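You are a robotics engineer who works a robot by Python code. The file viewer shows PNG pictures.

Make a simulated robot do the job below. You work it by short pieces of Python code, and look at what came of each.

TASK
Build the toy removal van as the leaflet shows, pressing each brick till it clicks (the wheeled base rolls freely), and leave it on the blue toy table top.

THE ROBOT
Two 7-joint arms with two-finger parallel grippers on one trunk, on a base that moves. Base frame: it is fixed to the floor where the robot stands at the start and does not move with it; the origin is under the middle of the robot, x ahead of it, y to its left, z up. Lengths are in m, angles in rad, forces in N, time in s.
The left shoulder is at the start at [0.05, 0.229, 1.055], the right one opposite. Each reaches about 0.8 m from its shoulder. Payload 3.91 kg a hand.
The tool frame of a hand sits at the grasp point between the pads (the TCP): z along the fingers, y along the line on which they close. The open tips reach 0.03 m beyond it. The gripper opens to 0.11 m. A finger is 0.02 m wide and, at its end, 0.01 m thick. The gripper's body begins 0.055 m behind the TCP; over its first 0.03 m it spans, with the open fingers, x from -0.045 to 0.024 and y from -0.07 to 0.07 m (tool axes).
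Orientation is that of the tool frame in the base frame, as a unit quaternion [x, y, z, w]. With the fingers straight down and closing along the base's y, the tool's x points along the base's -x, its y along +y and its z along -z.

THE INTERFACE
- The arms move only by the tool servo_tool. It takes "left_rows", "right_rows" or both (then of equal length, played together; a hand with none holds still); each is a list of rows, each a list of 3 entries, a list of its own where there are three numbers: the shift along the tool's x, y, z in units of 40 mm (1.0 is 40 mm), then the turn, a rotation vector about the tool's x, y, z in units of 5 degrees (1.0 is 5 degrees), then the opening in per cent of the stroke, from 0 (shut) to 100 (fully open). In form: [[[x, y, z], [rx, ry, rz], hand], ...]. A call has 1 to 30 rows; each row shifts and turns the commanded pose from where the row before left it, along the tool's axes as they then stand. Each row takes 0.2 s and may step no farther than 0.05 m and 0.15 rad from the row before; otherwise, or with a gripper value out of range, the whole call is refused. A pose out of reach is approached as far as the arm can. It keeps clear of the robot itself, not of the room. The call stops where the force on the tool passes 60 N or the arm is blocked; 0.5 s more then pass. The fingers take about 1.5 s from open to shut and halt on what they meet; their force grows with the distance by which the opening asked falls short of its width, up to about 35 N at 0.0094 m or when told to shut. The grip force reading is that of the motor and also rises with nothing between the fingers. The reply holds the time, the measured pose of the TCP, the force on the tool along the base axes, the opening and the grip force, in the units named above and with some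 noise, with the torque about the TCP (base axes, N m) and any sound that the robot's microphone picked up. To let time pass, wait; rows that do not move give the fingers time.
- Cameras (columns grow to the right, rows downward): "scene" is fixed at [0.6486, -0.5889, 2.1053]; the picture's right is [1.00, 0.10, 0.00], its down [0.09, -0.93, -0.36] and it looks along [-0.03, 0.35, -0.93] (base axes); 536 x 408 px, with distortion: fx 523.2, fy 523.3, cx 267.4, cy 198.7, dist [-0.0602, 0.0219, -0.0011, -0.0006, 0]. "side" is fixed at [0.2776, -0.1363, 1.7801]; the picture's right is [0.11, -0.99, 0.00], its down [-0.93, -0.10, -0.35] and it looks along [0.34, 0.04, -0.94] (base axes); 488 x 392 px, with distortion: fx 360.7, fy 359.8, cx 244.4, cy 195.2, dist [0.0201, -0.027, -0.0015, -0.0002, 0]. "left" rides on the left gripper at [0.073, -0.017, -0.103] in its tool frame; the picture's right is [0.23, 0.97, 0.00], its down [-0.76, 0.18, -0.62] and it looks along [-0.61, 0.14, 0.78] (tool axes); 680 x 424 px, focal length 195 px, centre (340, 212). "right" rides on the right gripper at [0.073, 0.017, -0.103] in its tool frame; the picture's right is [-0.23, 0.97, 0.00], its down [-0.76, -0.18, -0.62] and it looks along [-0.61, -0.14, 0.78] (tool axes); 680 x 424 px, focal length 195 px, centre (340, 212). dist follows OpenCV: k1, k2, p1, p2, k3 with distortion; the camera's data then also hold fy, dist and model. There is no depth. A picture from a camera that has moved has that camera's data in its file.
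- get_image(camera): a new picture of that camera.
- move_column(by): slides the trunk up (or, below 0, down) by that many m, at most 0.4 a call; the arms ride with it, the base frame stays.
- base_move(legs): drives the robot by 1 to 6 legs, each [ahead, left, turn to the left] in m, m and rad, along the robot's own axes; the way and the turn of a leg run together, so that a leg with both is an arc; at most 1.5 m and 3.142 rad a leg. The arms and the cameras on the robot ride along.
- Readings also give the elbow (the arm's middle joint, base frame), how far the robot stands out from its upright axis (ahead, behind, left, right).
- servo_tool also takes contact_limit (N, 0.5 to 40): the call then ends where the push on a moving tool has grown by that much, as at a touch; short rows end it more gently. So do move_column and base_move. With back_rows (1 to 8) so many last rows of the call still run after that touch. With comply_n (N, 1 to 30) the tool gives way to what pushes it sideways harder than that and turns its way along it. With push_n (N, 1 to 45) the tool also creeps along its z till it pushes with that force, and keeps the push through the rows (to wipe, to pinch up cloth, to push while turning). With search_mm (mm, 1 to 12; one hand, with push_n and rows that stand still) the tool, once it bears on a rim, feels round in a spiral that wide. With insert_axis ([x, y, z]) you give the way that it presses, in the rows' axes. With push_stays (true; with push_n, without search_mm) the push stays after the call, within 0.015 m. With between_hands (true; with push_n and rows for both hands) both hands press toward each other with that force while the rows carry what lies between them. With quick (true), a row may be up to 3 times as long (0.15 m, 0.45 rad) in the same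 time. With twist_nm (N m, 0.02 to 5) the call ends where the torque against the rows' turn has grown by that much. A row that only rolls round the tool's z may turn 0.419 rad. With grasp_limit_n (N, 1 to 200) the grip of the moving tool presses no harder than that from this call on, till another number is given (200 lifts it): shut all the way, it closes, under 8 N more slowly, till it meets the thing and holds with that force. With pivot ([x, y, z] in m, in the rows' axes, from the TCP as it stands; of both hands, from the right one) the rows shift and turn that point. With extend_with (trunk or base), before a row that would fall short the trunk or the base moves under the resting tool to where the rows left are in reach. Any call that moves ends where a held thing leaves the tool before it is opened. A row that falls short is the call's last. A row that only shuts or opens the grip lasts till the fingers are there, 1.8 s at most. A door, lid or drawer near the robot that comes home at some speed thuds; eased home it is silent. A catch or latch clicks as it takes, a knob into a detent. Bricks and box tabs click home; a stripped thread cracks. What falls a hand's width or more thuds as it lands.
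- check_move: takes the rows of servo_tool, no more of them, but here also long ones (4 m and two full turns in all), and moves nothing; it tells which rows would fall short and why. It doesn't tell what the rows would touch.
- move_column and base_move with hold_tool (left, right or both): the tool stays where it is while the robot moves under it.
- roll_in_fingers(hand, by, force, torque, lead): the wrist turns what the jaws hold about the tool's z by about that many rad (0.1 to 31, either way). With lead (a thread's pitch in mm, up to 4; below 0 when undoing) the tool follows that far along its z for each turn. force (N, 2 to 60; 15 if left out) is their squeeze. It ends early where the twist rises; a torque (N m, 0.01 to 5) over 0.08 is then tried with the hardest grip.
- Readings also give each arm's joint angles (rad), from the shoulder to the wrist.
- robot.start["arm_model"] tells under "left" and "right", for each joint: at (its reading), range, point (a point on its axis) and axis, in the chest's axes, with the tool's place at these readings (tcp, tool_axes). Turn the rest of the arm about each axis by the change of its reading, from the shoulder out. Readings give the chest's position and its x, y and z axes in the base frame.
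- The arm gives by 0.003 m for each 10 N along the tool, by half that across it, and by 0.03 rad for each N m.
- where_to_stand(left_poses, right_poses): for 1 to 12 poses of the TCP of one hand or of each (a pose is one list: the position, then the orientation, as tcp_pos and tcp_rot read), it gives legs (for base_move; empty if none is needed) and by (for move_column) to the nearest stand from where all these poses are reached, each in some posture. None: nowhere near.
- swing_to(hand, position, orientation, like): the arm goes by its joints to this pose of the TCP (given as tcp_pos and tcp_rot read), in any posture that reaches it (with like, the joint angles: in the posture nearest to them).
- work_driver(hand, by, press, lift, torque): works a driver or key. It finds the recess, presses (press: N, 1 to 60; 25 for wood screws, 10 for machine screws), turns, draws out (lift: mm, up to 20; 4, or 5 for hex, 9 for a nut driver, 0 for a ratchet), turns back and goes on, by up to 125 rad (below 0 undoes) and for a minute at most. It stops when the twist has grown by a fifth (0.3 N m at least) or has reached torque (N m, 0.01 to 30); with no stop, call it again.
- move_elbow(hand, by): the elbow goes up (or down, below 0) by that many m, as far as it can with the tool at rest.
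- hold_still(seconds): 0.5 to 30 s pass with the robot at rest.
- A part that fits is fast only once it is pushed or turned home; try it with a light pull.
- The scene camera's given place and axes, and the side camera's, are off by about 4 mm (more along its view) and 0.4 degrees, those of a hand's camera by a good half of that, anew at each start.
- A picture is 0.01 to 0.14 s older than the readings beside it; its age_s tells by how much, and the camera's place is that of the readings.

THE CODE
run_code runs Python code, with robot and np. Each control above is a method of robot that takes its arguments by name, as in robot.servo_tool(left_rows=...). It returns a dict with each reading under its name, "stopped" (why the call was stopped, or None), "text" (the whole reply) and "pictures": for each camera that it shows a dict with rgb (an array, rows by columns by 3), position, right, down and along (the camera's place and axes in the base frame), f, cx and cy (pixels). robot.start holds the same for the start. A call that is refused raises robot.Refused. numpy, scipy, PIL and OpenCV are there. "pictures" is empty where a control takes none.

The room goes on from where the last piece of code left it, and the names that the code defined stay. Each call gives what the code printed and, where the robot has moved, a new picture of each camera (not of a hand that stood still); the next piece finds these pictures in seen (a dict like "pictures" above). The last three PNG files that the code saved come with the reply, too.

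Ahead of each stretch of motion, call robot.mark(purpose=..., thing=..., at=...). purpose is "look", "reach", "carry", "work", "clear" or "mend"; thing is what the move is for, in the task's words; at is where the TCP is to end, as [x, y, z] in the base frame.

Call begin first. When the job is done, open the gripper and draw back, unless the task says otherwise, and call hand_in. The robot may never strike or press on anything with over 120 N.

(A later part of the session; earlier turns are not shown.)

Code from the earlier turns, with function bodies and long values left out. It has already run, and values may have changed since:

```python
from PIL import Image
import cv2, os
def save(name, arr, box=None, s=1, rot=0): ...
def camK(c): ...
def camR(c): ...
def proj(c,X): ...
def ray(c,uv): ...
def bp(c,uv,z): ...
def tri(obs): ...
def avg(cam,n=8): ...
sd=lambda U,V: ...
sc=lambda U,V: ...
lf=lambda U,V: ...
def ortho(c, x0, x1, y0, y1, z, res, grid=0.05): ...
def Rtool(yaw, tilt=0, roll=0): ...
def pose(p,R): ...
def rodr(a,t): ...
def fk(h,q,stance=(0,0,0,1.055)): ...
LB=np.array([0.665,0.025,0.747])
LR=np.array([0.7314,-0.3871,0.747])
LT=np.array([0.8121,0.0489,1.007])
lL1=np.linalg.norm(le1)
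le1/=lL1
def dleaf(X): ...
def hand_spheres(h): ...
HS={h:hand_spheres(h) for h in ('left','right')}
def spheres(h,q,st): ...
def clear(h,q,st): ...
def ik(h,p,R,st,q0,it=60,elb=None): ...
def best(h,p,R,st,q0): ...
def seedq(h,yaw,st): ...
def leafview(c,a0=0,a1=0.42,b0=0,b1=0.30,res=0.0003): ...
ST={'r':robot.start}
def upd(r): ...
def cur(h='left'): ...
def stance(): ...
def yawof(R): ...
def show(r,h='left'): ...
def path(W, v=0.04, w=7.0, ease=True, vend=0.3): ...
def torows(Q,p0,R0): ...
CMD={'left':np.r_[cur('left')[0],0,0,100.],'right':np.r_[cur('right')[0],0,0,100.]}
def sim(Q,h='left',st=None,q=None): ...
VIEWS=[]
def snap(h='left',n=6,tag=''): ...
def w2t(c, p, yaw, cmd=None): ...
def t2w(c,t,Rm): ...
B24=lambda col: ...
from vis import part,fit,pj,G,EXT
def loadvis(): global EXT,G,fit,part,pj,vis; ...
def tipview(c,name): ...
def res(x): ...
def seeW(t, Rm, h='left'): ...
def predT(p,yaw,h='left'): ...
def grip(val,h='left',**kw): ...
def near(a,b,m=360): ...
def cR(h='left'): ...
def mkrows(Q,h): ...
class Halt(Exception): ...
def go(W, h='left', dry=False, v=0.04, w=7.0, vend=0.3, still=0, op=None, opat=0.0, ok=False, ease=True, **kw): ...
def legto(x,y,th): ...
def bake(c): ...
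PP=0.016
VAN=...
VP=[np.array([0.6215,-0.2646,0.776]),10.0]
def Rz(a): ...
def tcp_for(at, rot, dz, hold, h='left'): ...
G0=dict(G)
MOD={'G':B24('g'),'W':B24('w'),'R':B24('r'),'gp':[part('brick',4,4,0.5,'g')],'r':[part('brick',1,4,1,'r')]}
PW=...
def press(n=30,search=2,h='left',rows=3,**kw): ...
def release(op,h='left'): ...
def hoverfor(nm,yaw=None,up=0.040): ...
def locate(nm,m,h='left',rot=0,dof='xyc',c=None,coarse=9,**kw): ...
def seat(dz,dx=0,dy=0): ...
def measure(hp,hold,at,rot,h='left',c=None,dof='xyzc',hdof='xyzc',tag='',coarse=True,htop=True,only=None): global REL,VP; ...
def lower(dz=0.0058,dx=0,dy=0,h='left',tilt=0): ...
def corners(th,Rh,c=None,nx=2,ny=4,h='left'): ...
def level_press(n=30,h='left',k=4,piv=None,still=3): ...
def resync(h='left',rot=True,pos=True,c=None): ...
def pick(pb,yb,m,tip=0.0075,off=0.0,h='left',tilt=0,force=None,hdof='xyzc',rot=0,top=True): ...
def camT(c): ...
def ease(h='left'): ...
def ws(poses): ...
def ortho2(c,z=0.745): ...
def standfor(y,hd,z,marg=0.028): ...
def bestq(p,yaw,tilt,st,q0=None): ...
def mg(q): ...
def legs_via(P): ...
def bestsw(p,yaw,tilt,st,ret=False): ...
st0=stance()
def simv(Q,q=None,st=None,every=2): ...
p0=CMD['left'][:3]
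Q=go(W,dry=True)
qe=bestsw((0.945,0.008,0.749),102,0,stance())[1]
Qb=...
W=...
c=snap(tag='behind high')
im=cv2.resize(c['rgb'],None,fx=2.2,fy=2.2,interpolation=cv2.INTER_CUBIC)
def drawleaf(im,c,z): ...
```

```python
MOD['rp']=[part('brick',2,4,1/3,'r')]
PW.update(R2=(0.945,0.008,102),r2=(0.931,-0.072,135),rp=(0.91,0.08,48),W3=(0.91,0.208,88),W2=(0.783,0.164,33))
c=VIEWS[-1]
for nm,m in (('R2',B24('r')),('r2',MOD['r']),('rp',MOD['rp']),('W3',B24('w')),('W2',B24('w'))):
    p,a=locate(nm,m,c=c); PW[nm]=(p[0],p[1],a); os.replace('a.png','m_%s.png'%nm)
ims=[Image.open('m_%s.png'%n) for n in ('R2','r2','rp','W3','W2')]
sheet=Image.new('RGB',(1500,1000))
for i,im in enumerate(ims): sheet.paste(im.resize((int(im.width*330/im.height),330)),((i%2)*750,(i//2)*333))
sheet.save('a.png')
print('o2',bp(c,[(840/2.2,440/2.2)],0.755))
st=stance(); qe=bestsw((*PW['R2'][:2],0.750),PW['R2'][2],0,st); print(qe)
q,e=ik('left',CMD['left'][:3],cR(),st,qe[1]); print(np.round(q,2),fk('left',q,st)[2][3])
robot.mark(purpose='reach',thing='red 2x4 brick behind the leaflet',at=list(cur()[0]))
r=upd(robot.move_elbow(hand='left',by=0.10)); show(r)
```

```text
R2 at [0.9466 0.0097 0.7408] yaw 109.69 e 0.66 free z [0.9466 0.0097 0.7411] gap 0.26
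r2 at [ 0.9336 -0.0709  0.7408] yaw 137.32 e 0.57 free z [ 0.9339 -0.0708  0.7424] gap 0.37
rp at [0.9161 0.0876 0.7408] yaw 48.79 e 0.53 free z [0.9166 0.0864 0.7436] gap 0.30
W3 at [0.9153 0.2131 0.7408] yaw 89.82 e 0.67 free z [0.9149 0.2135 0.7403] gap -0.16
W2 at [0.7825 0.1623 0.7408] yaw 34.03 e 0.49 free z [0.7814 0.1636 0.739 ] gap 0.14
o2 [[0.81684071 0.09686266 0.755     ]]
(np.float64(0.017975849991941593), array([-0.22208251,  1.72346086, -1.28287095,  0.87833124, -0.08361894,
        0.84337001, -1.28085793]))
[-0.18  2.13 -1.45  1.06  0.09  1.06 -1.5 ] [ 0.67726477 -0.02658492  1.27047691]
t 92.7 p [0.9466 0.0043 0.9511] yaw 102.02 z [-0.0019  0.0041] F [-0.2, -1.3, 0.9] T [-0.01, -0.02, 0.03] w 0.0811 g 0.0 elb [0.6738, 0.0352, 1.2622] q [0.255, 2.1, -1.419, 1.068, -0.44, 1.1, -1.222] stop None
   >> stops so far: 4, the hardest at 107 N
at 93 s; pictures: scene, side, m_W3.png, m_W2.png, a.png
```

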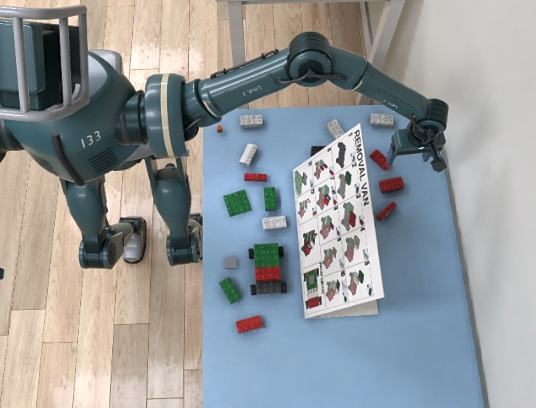

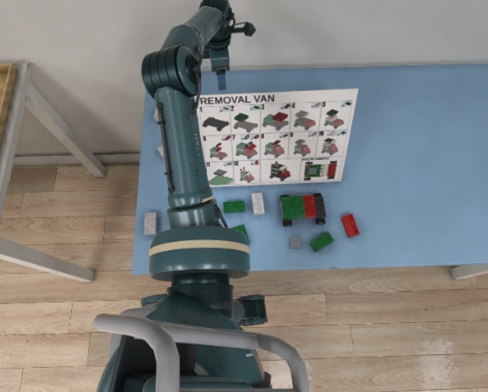

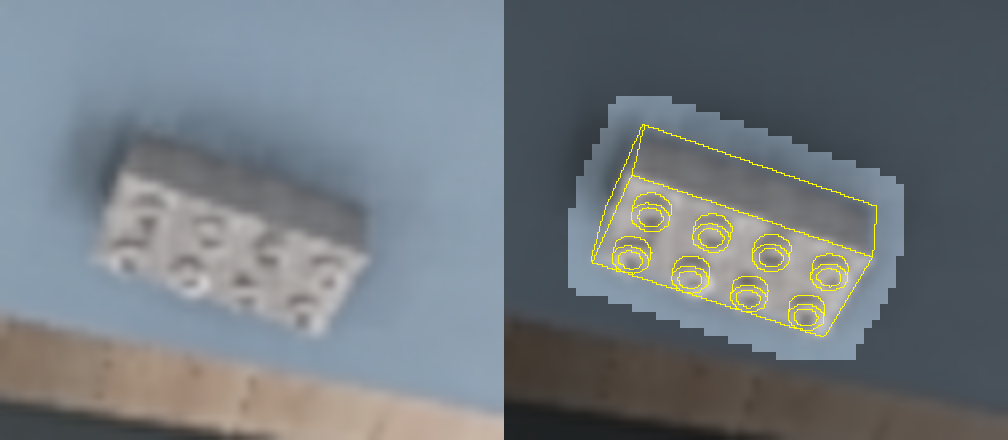

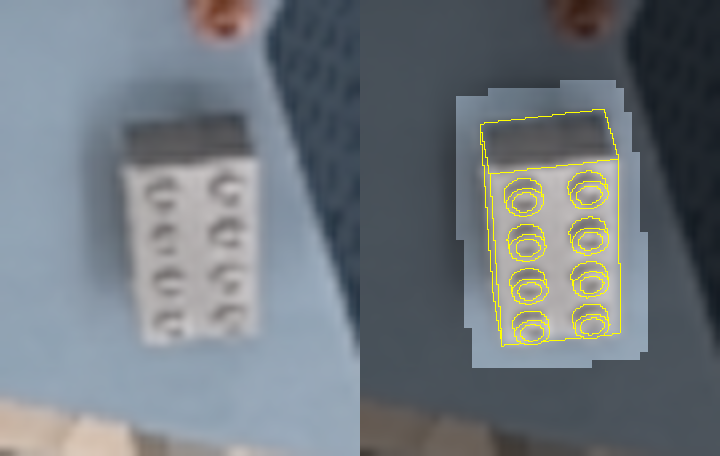

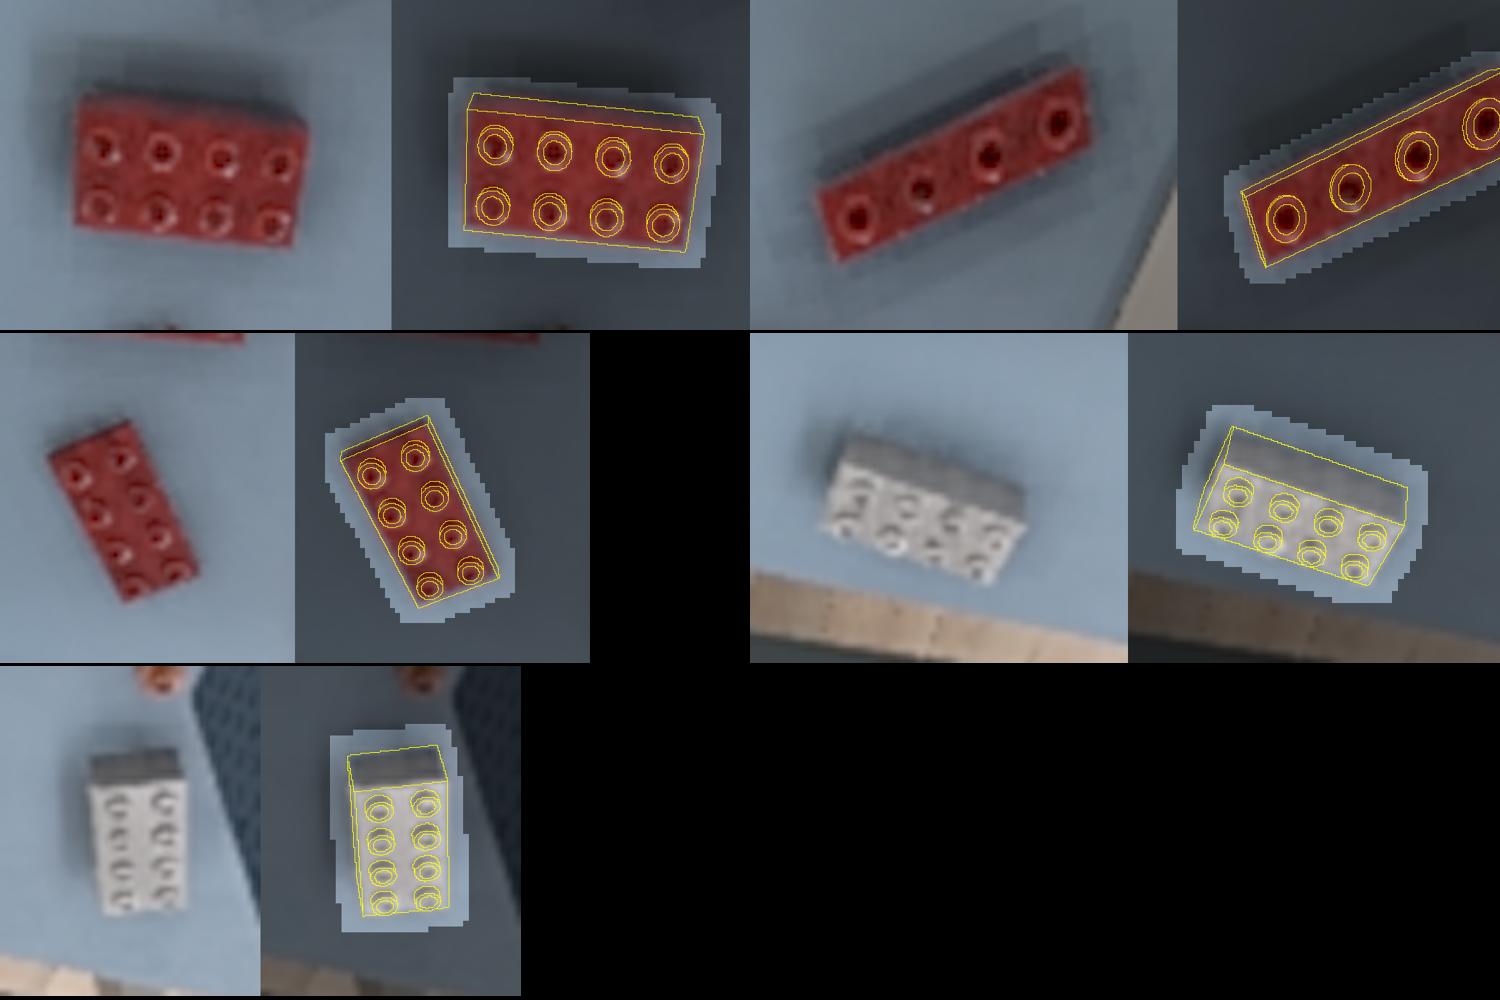

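```python
p,yaw=hoverfor('R2',up=0.042)
Q=go([(*p,yaw)],dry=True,v=0.025); Q2=np.vstack([Q,np.r_[p-[0,0,0.036],yaw,0,0]]); simv(Q2,every=3)
robot.mark(purpose='reach',thing='red 2x4 brick behind the leaflet',at=list(p))
go([(*p,yaw)],v=0.025)
q=np.array(ST['r']['left_joint angles']); print('clear now',clear('left',q,stance()))
simv(np.array([np.r_[p-[0,0,d],yaw,0,0] for d in (0,0.012,0.024,0.035)]),every=1)
pb,yb=locate('R2',B24('r'))
s1=avg('scene',3); s2=avg('side',3)
Image.fromarray(np.hstack([cv2.resize(s1['rgb'][60:220,300:460],None,fx=4.5,fy=4.5,interpolation=cv2.INTER_CUBIC),cv2.resize(s2['rgb'][20:180,130:290],None,fx=4.5,fy=4.5,interpolation=cv2.INTER_CUBIC)])).save('b.png')
```

```text
7 rows; model (np.float64(0.042), 7, np.float64(0.0), array([ 0.29,  1.81, -1.58,  0.95, -0.36,  0.89, -1.15]))
every row is in reach
0 [9.46e-01 8.00e-03 9.50e-01 1.02e+02] q [ 0.27  2.1  -1.43  1.06 -0.43  1.1  -1.23] elb [0.672 0.035 1.261] cl 0.049 e 0.0000
3 [9.46000e-01 9.00000e-03 8.91000e-01 1.05311e+02] q [ 0.28  1.99 -1.49  1.05 -0.42  0.99 -1.19] elb [0.686 0.031 1.23 ] cl 0.051 e 0.0000
6 [9.47000e-01 1.00000e-02 8.24000e-01 1.09078e+02] q [ 0.29  1.84 -1.57  0.97 -0.37  0.9  -1.15] elb [0.7   0.023 1.186] cl 0.049 e 0.0000
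8 [9.47000e-01 1.00000e-02 7.78000e-01 1.09692e+02] q [ 0.3   1.71 -1.64  0.88 -0.32  0.86 -1.18] elb [0.707 0.015 1.149] cl 0.016 e 0.0000
t 94.6 p [0.9472 0.0078 0.8132] yaw 109.70 z [-0.0005  0.0028] F [-0.2, 0.2, -0.1] T [-0.01, -0.03, 0.01] w 0.0811 g 0.1 elb [0.704, 0.0232, 1.1782] q [0.29, 1.81, -1.578, 0.956, -0.37, 0.888, -1.143] stop None
   >> left joints allow a turn about the tool's z of: [1.92, -4.538]
   >> stops so far: 4, the hardest at 107 N
   err mm [ 0.57 -1.9  -0.3 ] rot [0.16 0.03 0.01]
clear now 0.04141891345696021
0 [9.47000e-01 1.00000e-02 8.14000e-01 1.09692e+02] q [ 0.29  1.81 -1.58  0.95 -0.36  0.89 -1.15] elb [0.702 0.022 1.178] cl 0.042 e 0.0000
1 [9.47000e-01 1.00000e-02 8.02000e-01 1.09692e+02] q [ 0.3   1.78 -1.6   0.93 -0.35  0.88 -1.16] elb [0.704 0.02  1.169] cl 0.034 e 0.0000
2 [9.47000e-01 1.00000e-02 7.90000e-01 1.09692e+02] q [ 0.3   1.75 -1.62  0.91 -0.34  0.87 -1.17] elb [0.706 0.018 1.159] cl 0.025 e 0.0000
3 [9.47000e-01 1.00000e-02 7.78000e-01 1.09692e+02] q [ 0.3   1.72 -1.63  0.88 -0.32  0.86 -1.18] elb [0.707 0.015 1.15 ] cl 0.017 e 0.0000
R2 at [0.946  0.0096 0.7434] yaw 109.68 e 0.64 free z [0.9461 0.0096 0.7435] gap 0.26
at 95 s; pictures: scene, left, side, a.png, b.png
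```

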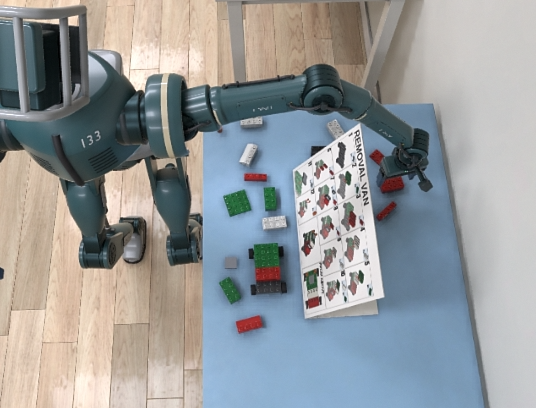

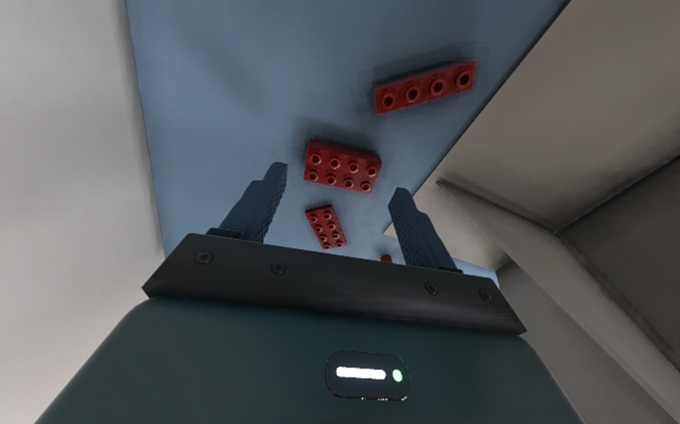

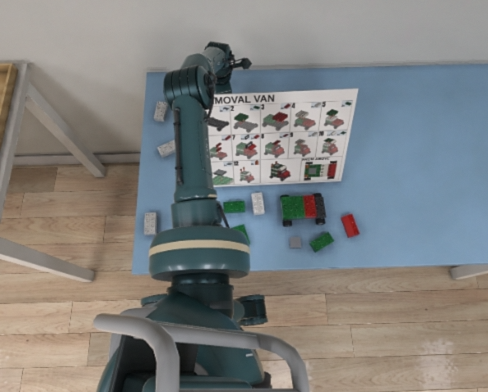

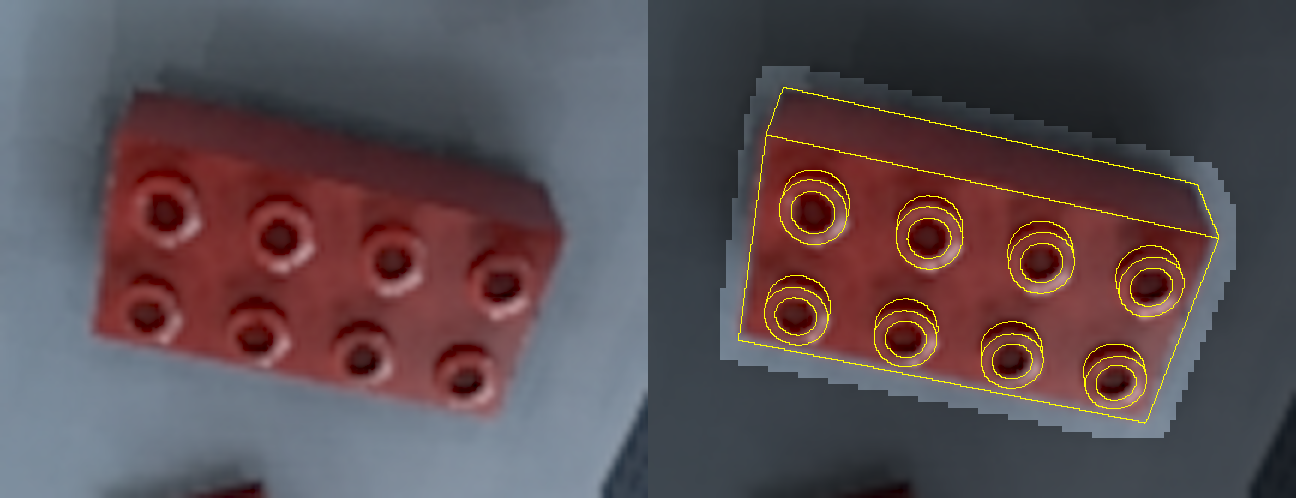

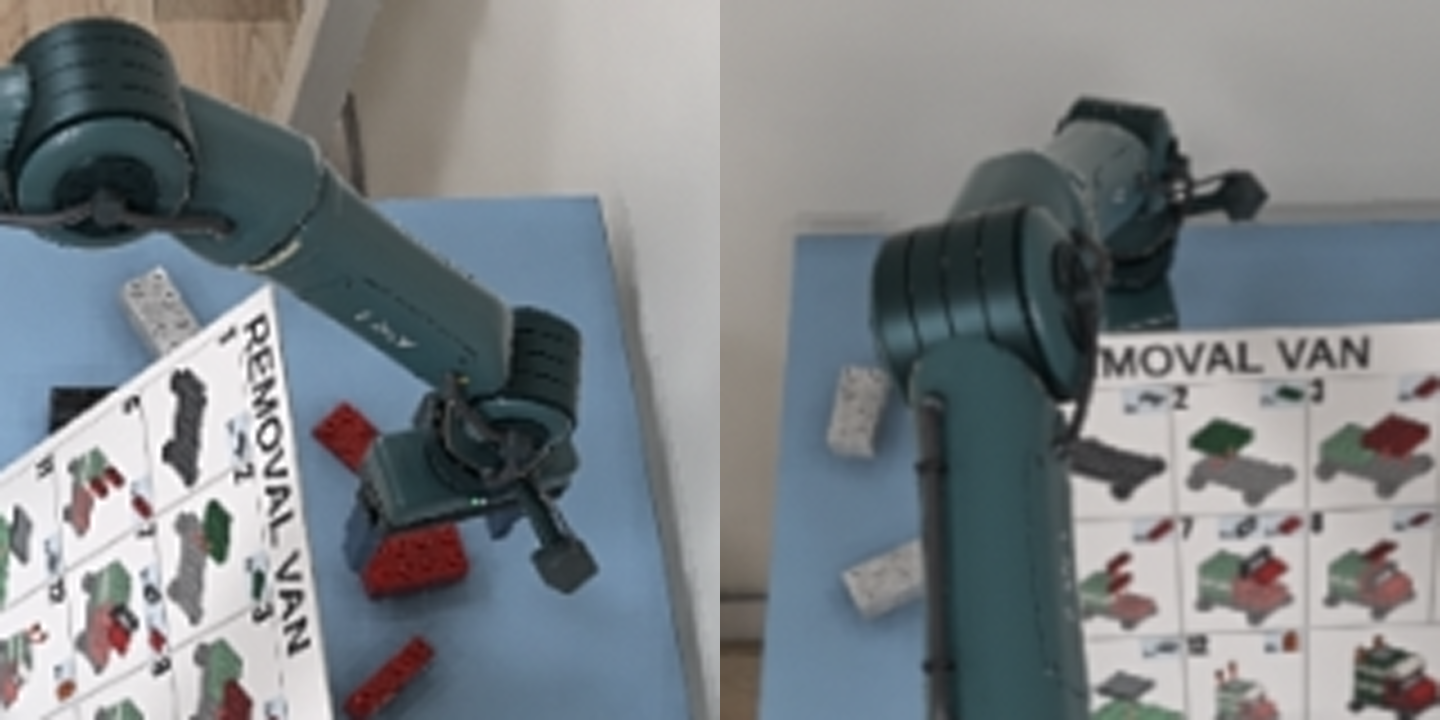

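```python
THING='red 2x4 brick'
hp=B24('r'); hold=pick(pb,yb,hp,tip=0.008)
print('clear',clear('left',np.array(ST['r']['left_joint angles']),stance()))
at=(0,-3*PP,0); rot=90
VP[0]=np.array([0.6205,-0.271,0.777]); VP[1]=9.6
p,yaw=seat(0.016,0,-0.008); p0=CMD['left'][:3]; print(p,yaw)
def overtop_back(p0,y0,p,yaw,zc=1.097):
    return [(p0[0]+0.003,p0[1],p0[2]+0.06,y0),(p0[0],p0[1]-0.005,1.04,0.7*y0+0.3*yaw),(0.86,0.6*p0[1]-0.065,zc,0.4*y0+0.6*yaw),(0.72,-0.21,zc-0.02,yaw),(p[0]+0.005,p[1]+0.01,p[2]+0.09,yaw),(p[0],p[1],p[2]+0.03,yaw),(*p,yaw)]
W=overtop_back(p0,CMD['left'][3],p,yaw)
Q=go(W,dry=True); simv(Q)
```

```text
t 96.5 p [0.9468 0.0092 0.7795] yaw 109.54 z [-0.0005  0.0028] F [0.4, -0.1, 0.4] T [0.06, 0.0, 0.0] w 0.0811 g 0.1 elb [0.7097, 0.0162, 1.1522] q [0.293, 1.721, -1.623, 0.89, -0.323, 0.855, -1.173] stop None
   >> left joints allow a turn about the tool's z of: [1.92, -4.363]
   >> stops so far: 4, the hardest at 107 N
   err mm [ 0.76 -0.43 -0.36] rot [ 0.16  0.03 -0.14]
t 97.5 p [0.9468 0.0093 0.7794] yaw 109.70 z [-0.0005  0.0028] F [0.3, 0.5, 0.1] T [-0.01, -0.01, 0.03] w 0.0624 g 35.0 elb [0.7097, 0.0162, 1.1522] q [0.293, 1.721, -1.625, 0.89, -0.323, 0.855, -1.175] stop None
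   >> left joints allow a turn about the tool's z of: [1.92, -4.363]
   >> stops so far: 4, the hardest at 107 N
held [ 0.54  0.2  36.07] [109.76   0.     0.  ] e 0.63
clear 0.017485854587235325
[ 0.62994529 -0.32564968  0.82906566] 99.52437207150801
24 rows; model (np.float64(0.018), 0, np.float64(0.0019), array([-0.77,  2.49, -0.19,  1.93, -0.83,  0.41,  0.19]))
every row is in reach
0 [9.46000e-01 1.00000e-02 7.80000e-01 1.09681e+02] q [ 0.29  1.72 -1.63  0.89 -0.32  0.86 -1.18] elb [0.707 0.016 1.152] cl 0.018 e 0.0000
2 [9.49000e-01 1.00000e-02 8.37000e-01 1.09681e+02] q [ 0.29  1.86 -1.56  0.97 -0.39  0.92 -1.14] elb [0.699 0.025 1.193] cl 0.058 e 0.0000
4 [9.49000e-01 9.00000e-03 9.17000e-01 1.09121e+02] q [ 0.27  2.03 -1.47  1.04 -0.42  1.04 -1.12] elb [0.681 0.033 1.242] cl 0.051 e 0.0000
6 [9.48000e-01 7.00000e-03 9.97000e-01 1.07744e+02] q [ 0.25  2.16 -1.38  1.03 -0.43  1.2  -1.13] elb [0.663 0.035 1.279] cl 0.058 e 0.0000
8 [ 9.28000e-01 -9.00000e-03  1.06700e+00  1.05639e+02] q [ 0.22  2.31 -1.29  1.09 -0.43  1.31 -1.13] elb [0.636 0.033 1.318] cl 0.049 e 0.0000
10 [ 8.68000e-01 -5.20000e-02  1.09600e+00  1.03845e+02] q [ 0.19  2.52 -1.21  1.4  -0.41  1.24 -1.02] elb [0.589 0.027 1.365] cl 0.056 e 0.0000
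12 [  0.811  -0.107   1.094 101.864] q [ 0.36  2.55 -0.99  1.65 -0.66  1.26 -0.69] elb [0.576 0.064 1.362] cl 0.057 e 0.0003
14 [  0.757  -0.166   1.087 100.13 ] q [ 0.34  2.55 -0.81  1.82 -0.7   1.22 -0.46] elb [0.576 0.056 1.366] cl 0.054 e 0.0000
16 [ 0.707 -0.225  1.07  99.524] q [ 0.2   2.55 -0.62  1.93 -0.67  1.12 -0.27] elb [0.579 0.021 1.375] cl 0.088 e 0.0000
18 [ 0.668 -0.272  1.018 99.524] q [-0.01  2.52 -0.47  2.01 -0.69  0.94 -0.09] elb [ 0.592 -0.032  1.373] cl 0.102 e 0.0000
20 [ 0.642 -0.305  0.951 99.524] q [-0.29  2.5  -0.33  2.02 -0.75  0.73  0.06] elb [ 0.605 -0.097  1.355] cl 0.096 e 0.0000
22 [ 0.63  -0.325  0.875 99.524] q [-0.59  2.49 -0.23  1.97 -0.8   0.53  0.16] elb [ 0.614 -0.162  1.318] cl 0.071 e 0.0000
24 [ 0.63  -0.326  0.829 99.524] q [-0.77  2.49 -0.19  1.93 -0.83  0.41  0.19] elb [ 0.619 -0.193  1.289] cl 0.049 e 0.0000
at 98 s; pictures: scene, left, side, a.png
```

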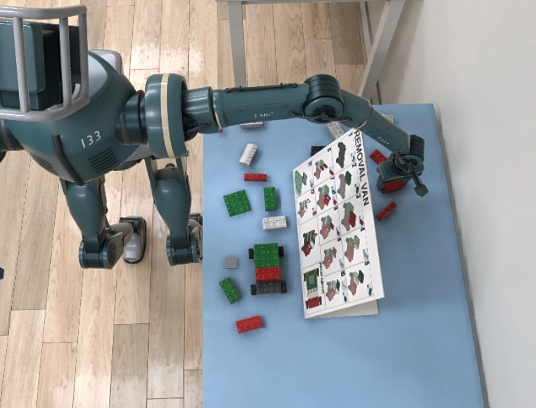

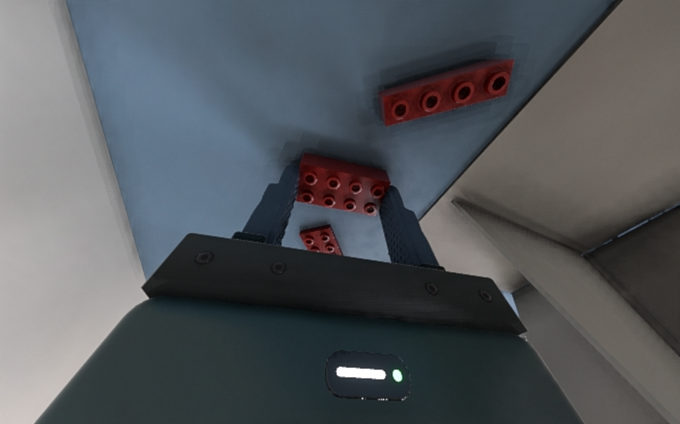

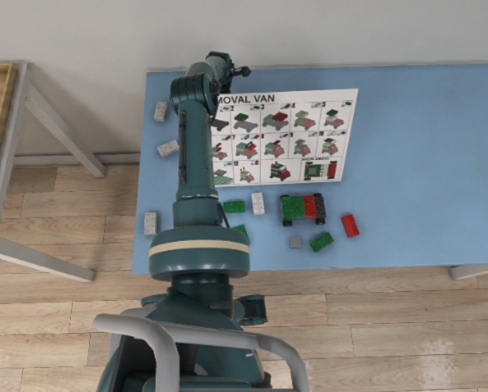

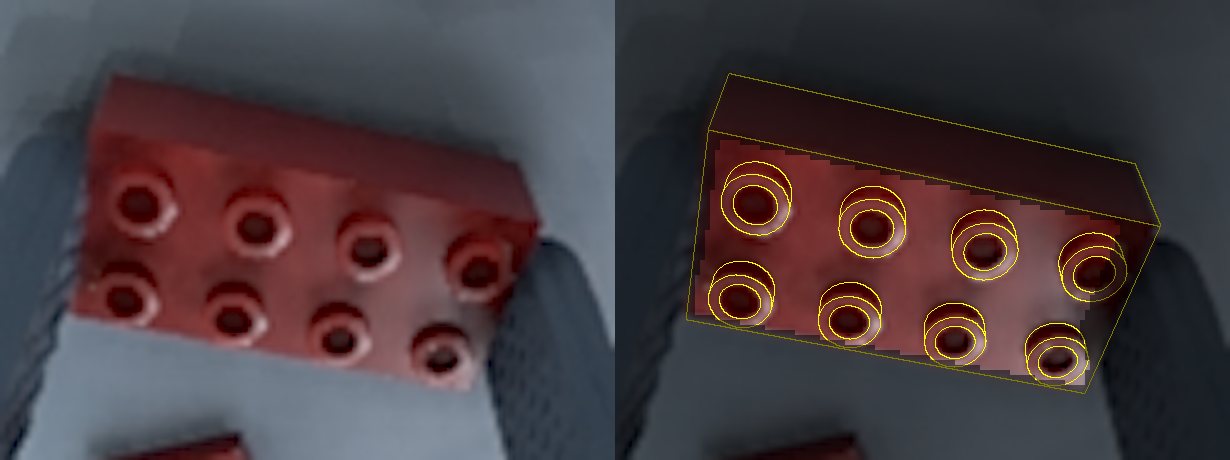

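```python
robot.mark(purpose='carry',thing=THING,at=list(p))
go(W,v=0.038)
hold=measure(hp,hold,at,rot,tag='R2 over van',coarse=10)
```

```text
t 103.2 p [ 0.6286 -0.3275  0.8283] yaw 99.49 z [ 0.0002 -0.0028] F [-0.4, 0.6, -0.4] T [-0.02, 0.0, 0.0] w 0.0624 g 34.5 elb [0.6776, -0.1306, 1.2383] q [-0.747, 2.152, 0.054, 1.925, -1.337, 0.731, 0.51] stop None
   >> left joints allow a turn about the tool's z of: [3.491, -2.967]
   >> stops so far: 4, the hardest at 107 N
   err mm [-1.35 -1.85 -0.77] rot [-0.16 -0.01 -0.03]
van [ 0.6217 -0.2682  0.775 ] [9.72 0.   0.  ] moved [ 1.23  2.84 -1.99] e 0.54
held [ 0.54  0.26 36.24] e 0.64  off its seat (van axes, mm) [ -1.88 -10.58  17.81] angles [-0.17  0.    0.  ]
at 103 s; pictures: scene, left, side, a.png, b.png
```

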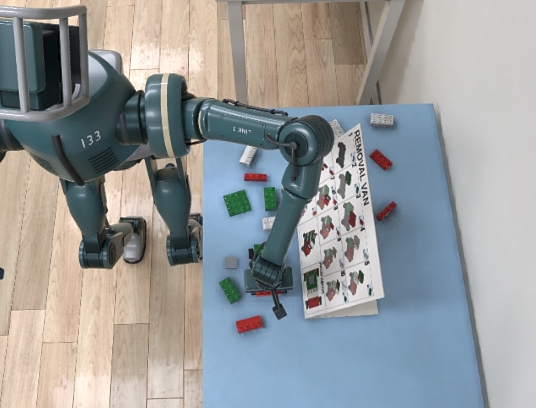

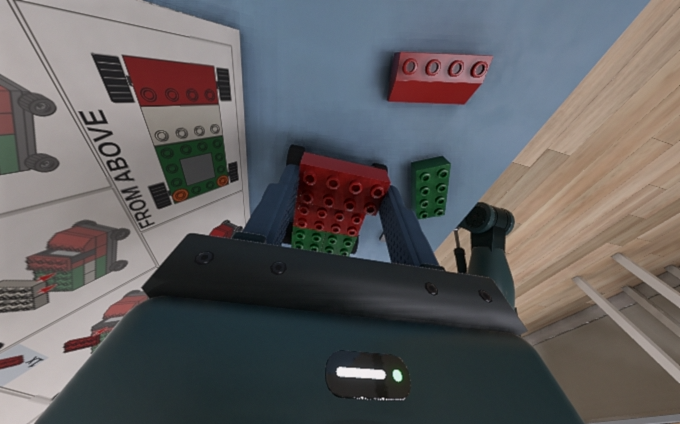

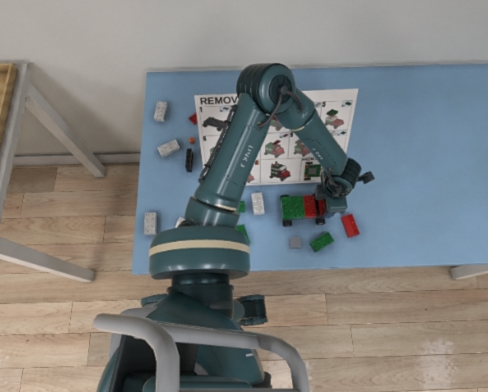

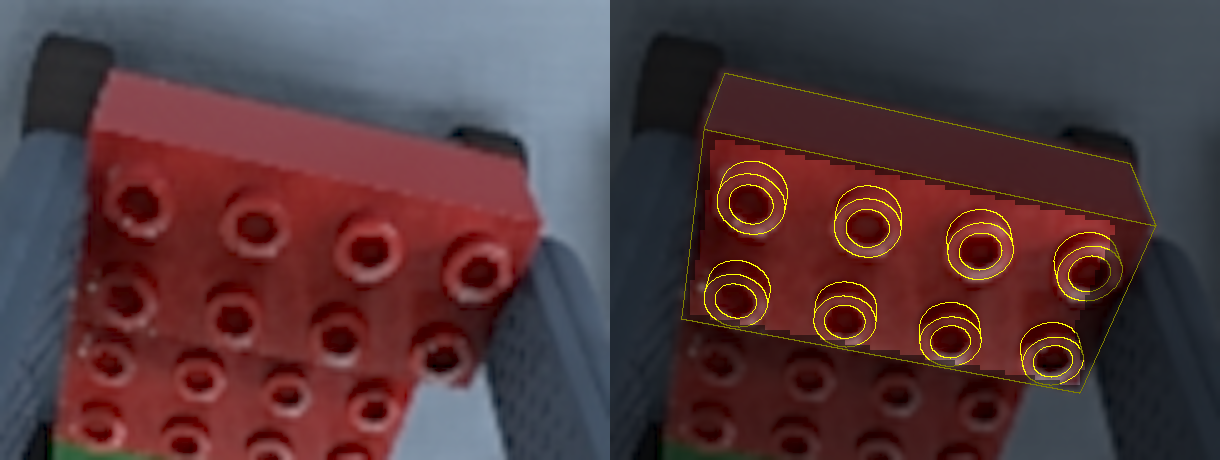

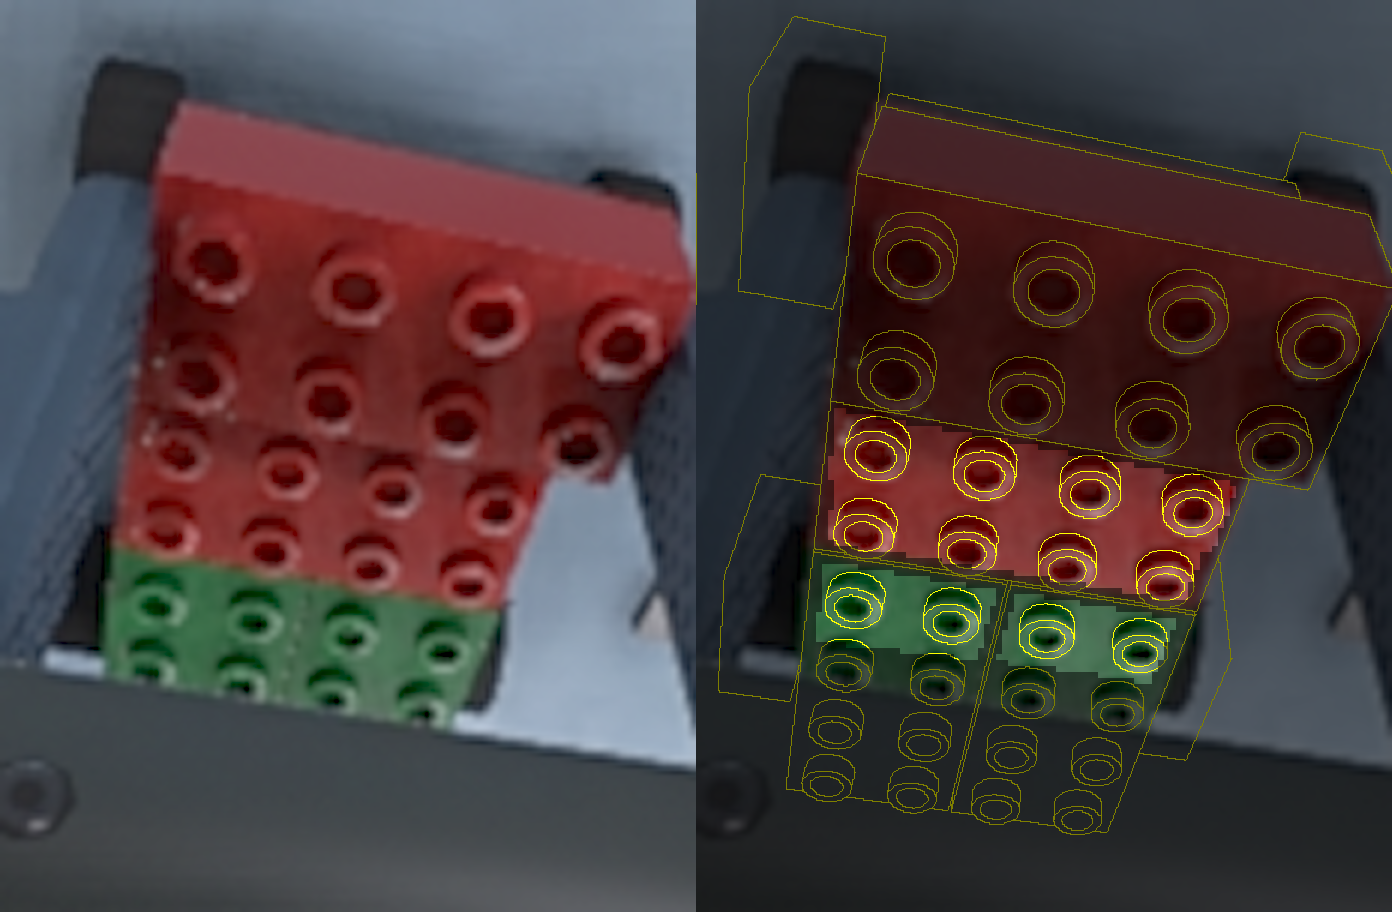

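```python
def approach(dy0=-0.002,dy1=0.0006,dx0=0,dx1=0,dz=0.0062,**mk):
    global hold
    p1,yaw=seat(dz+0.003,dx0,dy0); p2,_=seat(dz,dx1,dy1); yaw=near(yaw,CMD['left'][3])
    robot.mark(purpose='carry',thing=THING,at=list(p2))
    go([(*p1,yaw),(*p2,yaw)],v=0.003,contact_limit=4,ease=False)
    hold=measure(hp,hold,at,rot,tag=THING+' low',coarse=4,**mk)
def trim(tol=(0.00045,0.00045),aim=(0,0),n=2,dz=0.0050,**mk):
    global hold
    for i in range(n+1):
        if abs(REL[0]-aim[0])<tol[0] and abs(REL[1]-aim[1])<tol[1]: return True
        if i==n: return False
        p,yaw=seat(max(dz,min(REL[2],0.0056)),*aim); yaw=near(yaw,CMD['left'][3])
        if abs(yaw-CMD['left'][3])<0.25: yaw=CMD['left'][3]
        robot.mark(purpose='carry',thing=THING,at=list(p))
        go([(*p,yaw)],v=0.002,ease=False)
        hold=measure(hp,hold,at,rot,tag=THING+' trim',coarse=3,**mk)
def home(n=30,rows=4,**mk):
    robot.mark(purpose='work',thing=THING,at=list(cur()[0]-[0,0,REL[2]]))
    r=press(n,0,rows=rows); ck='click' in r['text']
    measure(hp,hold,at,rot,tag=THING+' pressed',coarse=5,**mk)
    print('CLICK' if ck else 'no click'); return ck
approach()
if trim(aim=(0,0.0002)): ok=home()
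```

```text
t 104.8 p [ 0.6296 -0.316   0.8171] yaw 99.41 z [ 0.0015 -0.0013] F [-0.4, -0.7, 0.6] T [-0.01, 0.02, -0.01] w 0.0624 g 34.8 elb [0.68, -0.1276, 1.2348] q [-0.747, 2.138, 0.016, 1.948, -1.382, 0.698, 0.532] stop None
   >> left joints allow a turn about the tool's z of: [3.491, -2.967]
   >> stops so far: 4, the hardest at 107 N
   err mm [-0.31 -1.69 -0.35] rot [-0.07 -0.09 -0.29]
van [ 0.6203 -0.2679  0.7743] [9.97 0.   0.  ] moved [-1.43  0.28 -0.69] e 0.57
held [ 0.51  0.27 36.28] e 0.63  off its seat (van axes, mm) [1.15 0.11 6.85] angles [-0.25  0.    0.  ]
t 105.3 p [ 0.6278 -0.3165  0.8164] yaw 99.41 z [0.0028 0.0002] F [-0.6, -0.2, 0.0] T [0.02, -0.01, -0.02] w 0.0624 g 35.3 elb [0.6795, -0.1294, 1.2352] q [-0.75, 2.142, 0.019, 1.95, -1.382, 0.696, 0.538] stop None
   >> left joints allow a turn about the tool's z of: [3.491, -2.967]
   >> stops so far: 4, the hardest at 107 N
   err mm [-0.95 -2.09  0.19] rot [ 0.01 -0.16 -0.29]
van [ 0.6202 -0.2675  0.773 ] [9.9 0.  0. ] moved [-0.07  0.39 -1.3 ] e 0.53
held [ 0.52  0.27 36.27] e 0.63  off its seat (van axes, mm) [ 0.06 -0.2   6.91] angles [-0.17  0.    0.  ]
t 106.4 p [ 0.6288 -0.3191  0.8119] yaw 99.41 z [ 0.0046 -0.0039] F [3.8, -0.2, 24.6] T [0.09, 0.11, 0.03] w 0.0624 g 35.4 elb [0.679, -0.1352, 1.2315] q [-0.798, 2.147, 0.044, 1.929, -1.391, 0.675, 0.543] stop None
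   >> left joints allow a turn about the tool's z of: [3.491, -2.967]
   >> heard: click
   >> stops so far: 4, the hardest at 107 N
   moved mm [ 1.  -2.6 -4.5] [2.22, -0.05, 14.68]
van [ 0.6216 -0.2704  0.7757] [9.6 0.  0. ] moved [ 1.37 -2.91  2.69] e 0.50
held [ 0.52  0.26 36.25] e 0.62  off its seat (van axes, mm) [ 0.    0.17 -0.26] angles [0.1 0.  0. ]
CLICK
at 107 s; pictures: scene, left, side, a.png, b.png
```

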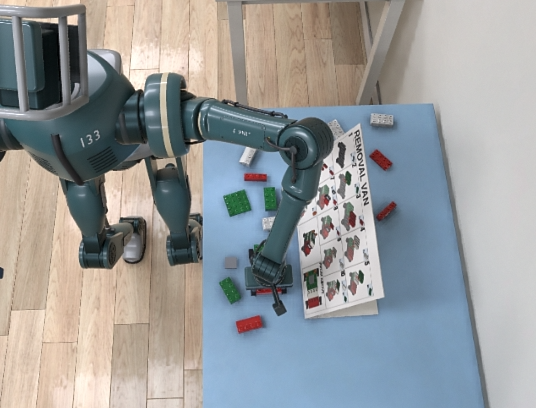

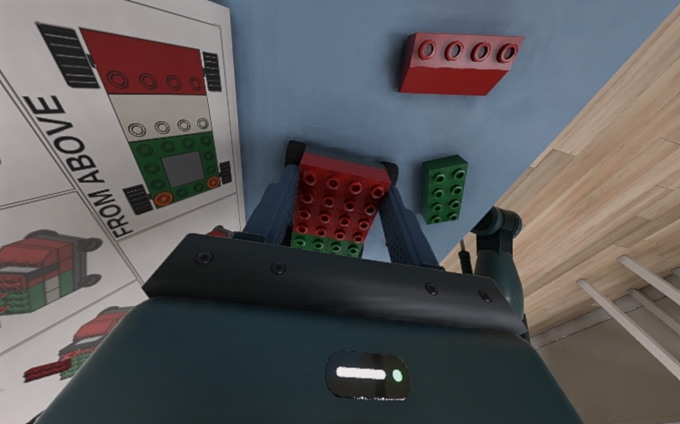

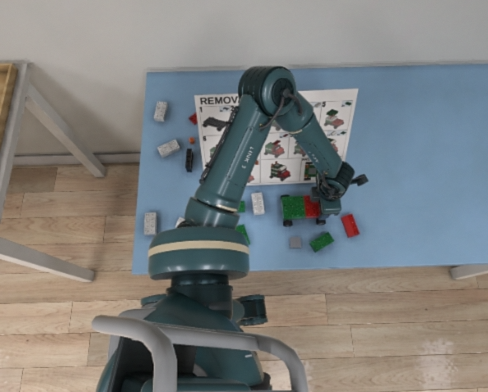

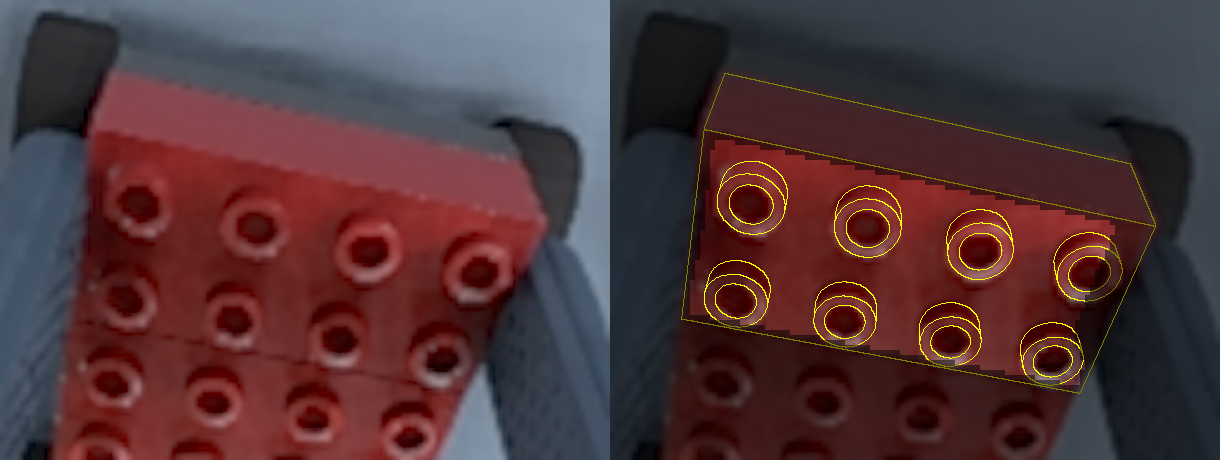

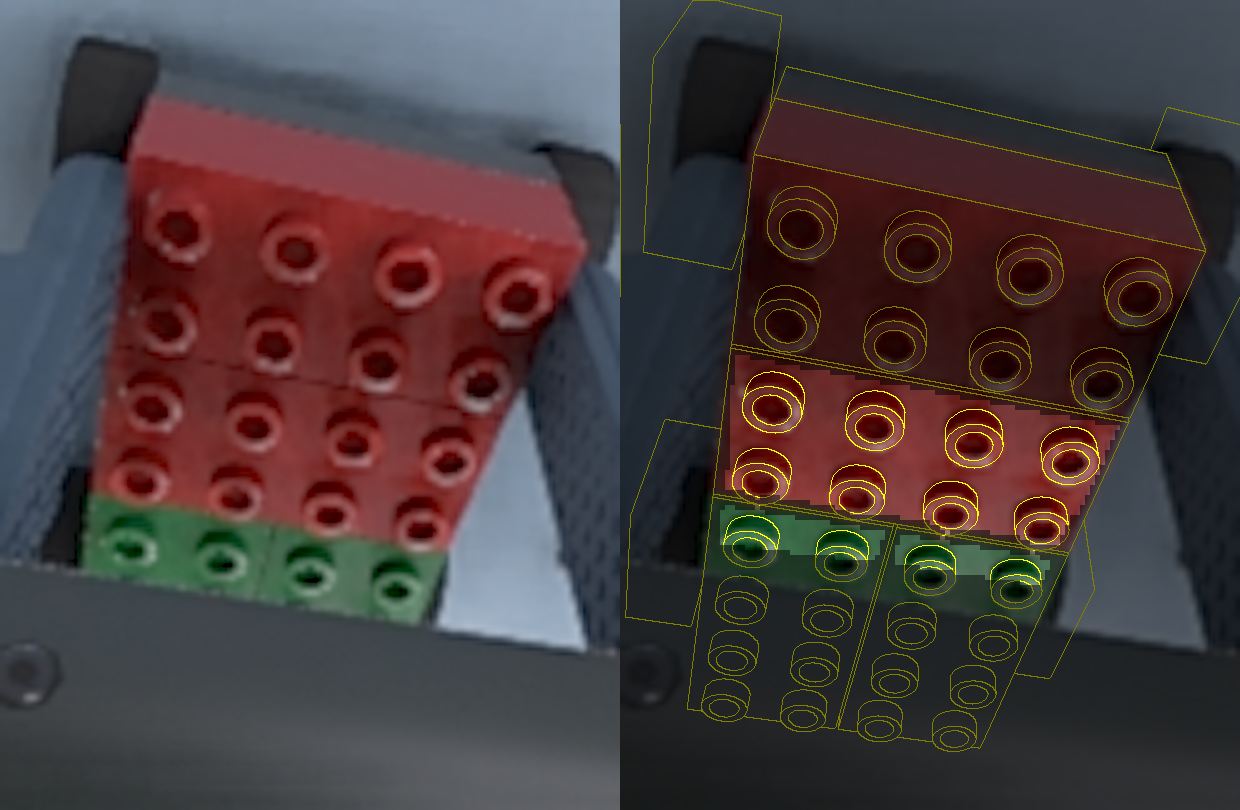

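```python
s=open('vis.py').read()
s=s.replace("[186,230],[330,246],[490,270]","[186,232],[330,250],[490,272]")
open('vis.py','w').write(s); loadvis(); G.update(G0)
def letgo(op=68):
    VAN.append(dict(hp[0],at=np.array(at,float),rot=rot))
    ease()
    if abs(ST['r']['left_wrist_force'][2])>8: raise Halt('still pressing')
    release(op)
    p,R=cur(); CMD['left'][:3]=p
    if (R*cR().inv()).magnitude()>np.radians(0.7): resync()
letgo(68)
PW['W1']=(0.625,-0.139,103.0)
p,yaw=hoverfor('W1'); p0=CMD['left'][:3]
W=[(*(p0+[0,0,0.03]),CMD['left'][3]),(0.618,-0.24,0.862,101),(p[0]-0.003,p[1]-0.005,p[2]+0.025,yaw),(*p,yaw)]
Q=go(W,dry=True,v=0.03); simv(np.vstack([Q,Q[-1]-[0,0,0.034,0,0,0]]))
```

```text
t 107.4 p [ 0.6267 -0.3173  0.8116] yaw 99.49 z [ 0.0043 -0.0011] F [0.8, -0.2, 2.4] T [-0.02, -0.14, 0.0] w 0.0624 g 34.6 elb [0.6794, -0.1305, 1.2329] q [-0.778, 2.145, 0.028, 1.943, -1.398, 0.677, 0.55] stop None
   >> left joints allow a turn about the tool's z of: [3.491, -2.967]
   >> stops so far: 4, the hardest at 107 N
   moved mm [-2.1  1.8 -0.3] [1.29, 0.25, 8.68]
t 108.0 p [ 0.6289 -0.3163  0.8105] yaw 99.49 z [0.0041 0.0018] F [0.7, -1.0, 0.2] T [-0.01, 0.03, 0.0] w 0.0744 g 0.0 elb [0.6804, -0.1345, 1.2337] q [-0.784, 2.145, 0.028, 1.943, -1.4, 0.675, 0.553] stop None
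   >> left joints allow a turn about the tool's z of: [3.491, -2.967]
   >> stops so far: 4, the hardest at 107 N
10 rows; model (np.float64(0.018), 10, np.float64(0.0), array([-0.11,  2.13, -0.94,  2.35, -1.92,  0.44,  0.81]))
every row is in reach
0 [ 0.629 -0.316  0.81  99.693] q [-0.79  2.14  0.03  1.94 -1.39  0.68  0.55] elb [ 0.681 -0.132  1.232] cl 0.039 e 0.0000
2 [ 0.628 -0.311  0.847 99.775] q [-0.6   2.13 -0.04  2.   -1.35  0.77  0.52] elb [ 0.681 -0.106  1.25 ] cl 0.057 e 0.0000
4 [  0.619  -0.257   0.861 100.685] q [-0.3   2.12 -0.35  2.19 -1.44  0.74  0.58] elb [ 0.678 -0.061  1.271] cl 0.064 e 0.0000
6 [  0.619  -0.201   0.858 101.828] q [-0.12  2.2  -0.65  2.32 -1.53  0.6   0.6 ] elb [ 0.665 -0.037  1.296] cl 0.056 e 0.0000
8 [  0.621  -0.149   0.841 102.952] q [-0.09  2.24 -0.9   2.39 -1.73  0.44  0.69] elb [ 0.659 -0.029  1.305] cl 0.038 e 0.0000
10 [  0.625  -0.139   0.812 103.   ] q [-0.11  2.13 -0.94  2.35 -1.92  0.44  0.81] elb [ 0.677 -0.026  1.275] cl 0.018 e 0.0000
11 [  0.625  -0.139   0.778 103.   ] q [-0.13  1.98 -0.95  2.28 -2.06  0.5   0.89] elb [ 0.694 -0.021  1.235] cl 0.002 e 0.0000
at 108 s; pictures: scene, left, side
```

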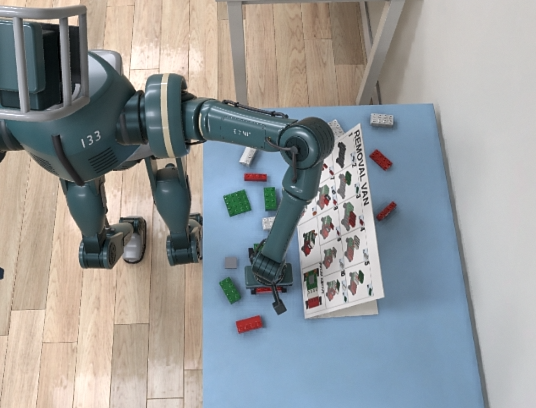

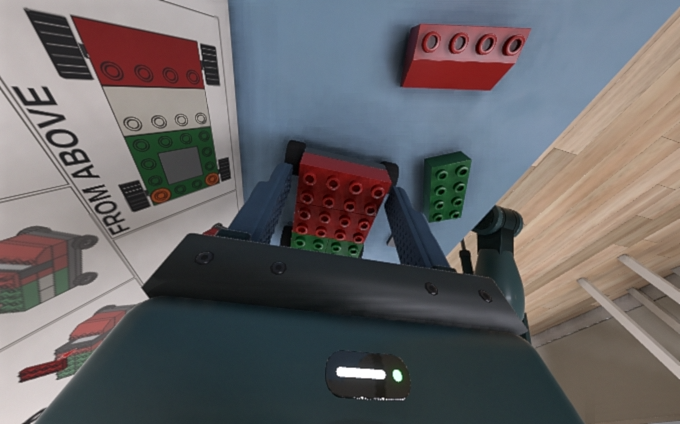

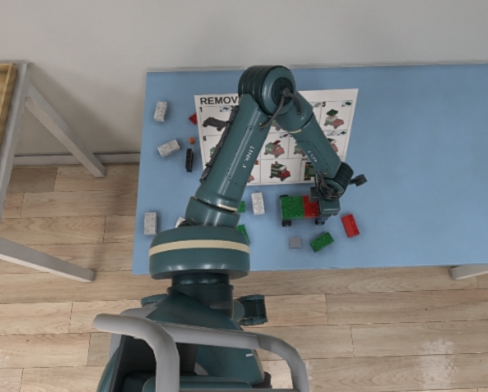

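```python
def setfing(w):
    for h in HS: 
        H=HS[h]; H[-8:,1]=np.sign(H[-8:,1])*(w/2+0.006); H[-8:,3]=0.0115
setfing(0.075)
THING='white 2x4 brick'
robot.mark(purpose='reach',thing=THING,at=list(p))
go(W,v=0.03)
pb,yb=locate('W1',B24('w'))
im=cv2.resize(VIEWS[-1]['rgb'],None,fx=2.2,fy=2.2,interpolation=cv2.INTER_CUBIC); drawleaf(im,VIEWS[-1],2.2); Image.fromarray(im).save('b.png')
```

```text
t 110.5 p [ 0.625  -0.1381  0.8125] yaw 102.91 z [-0.0028 -0.0003] F [-0.2, 0.5, -0.6] T [-0.01, -0.03, 0.01] w 0.0744 g 0.0 elb [0.6747, -0.0255, 1.2748] q [-0.101, 2.136, -0.958, 2.349, -1.913, 0.438, 0.789] stop None
   >> left joints allow a turn about the tool's z of: [4.887, -2.269]
   >> stops so far: 4, the hardest at 107 N
   err mm [0.  0.9 1. ] rot [-0.02  0.16 -0.09]
W1 at [ 0.6268 -0.1382  0.742 ] yaw 103.19 e 0.50 free z [ 0.6271 -0.1388  0.7432] gap 0.22
at 110 s; pictures: scene, left, side, a.png, b.png
```

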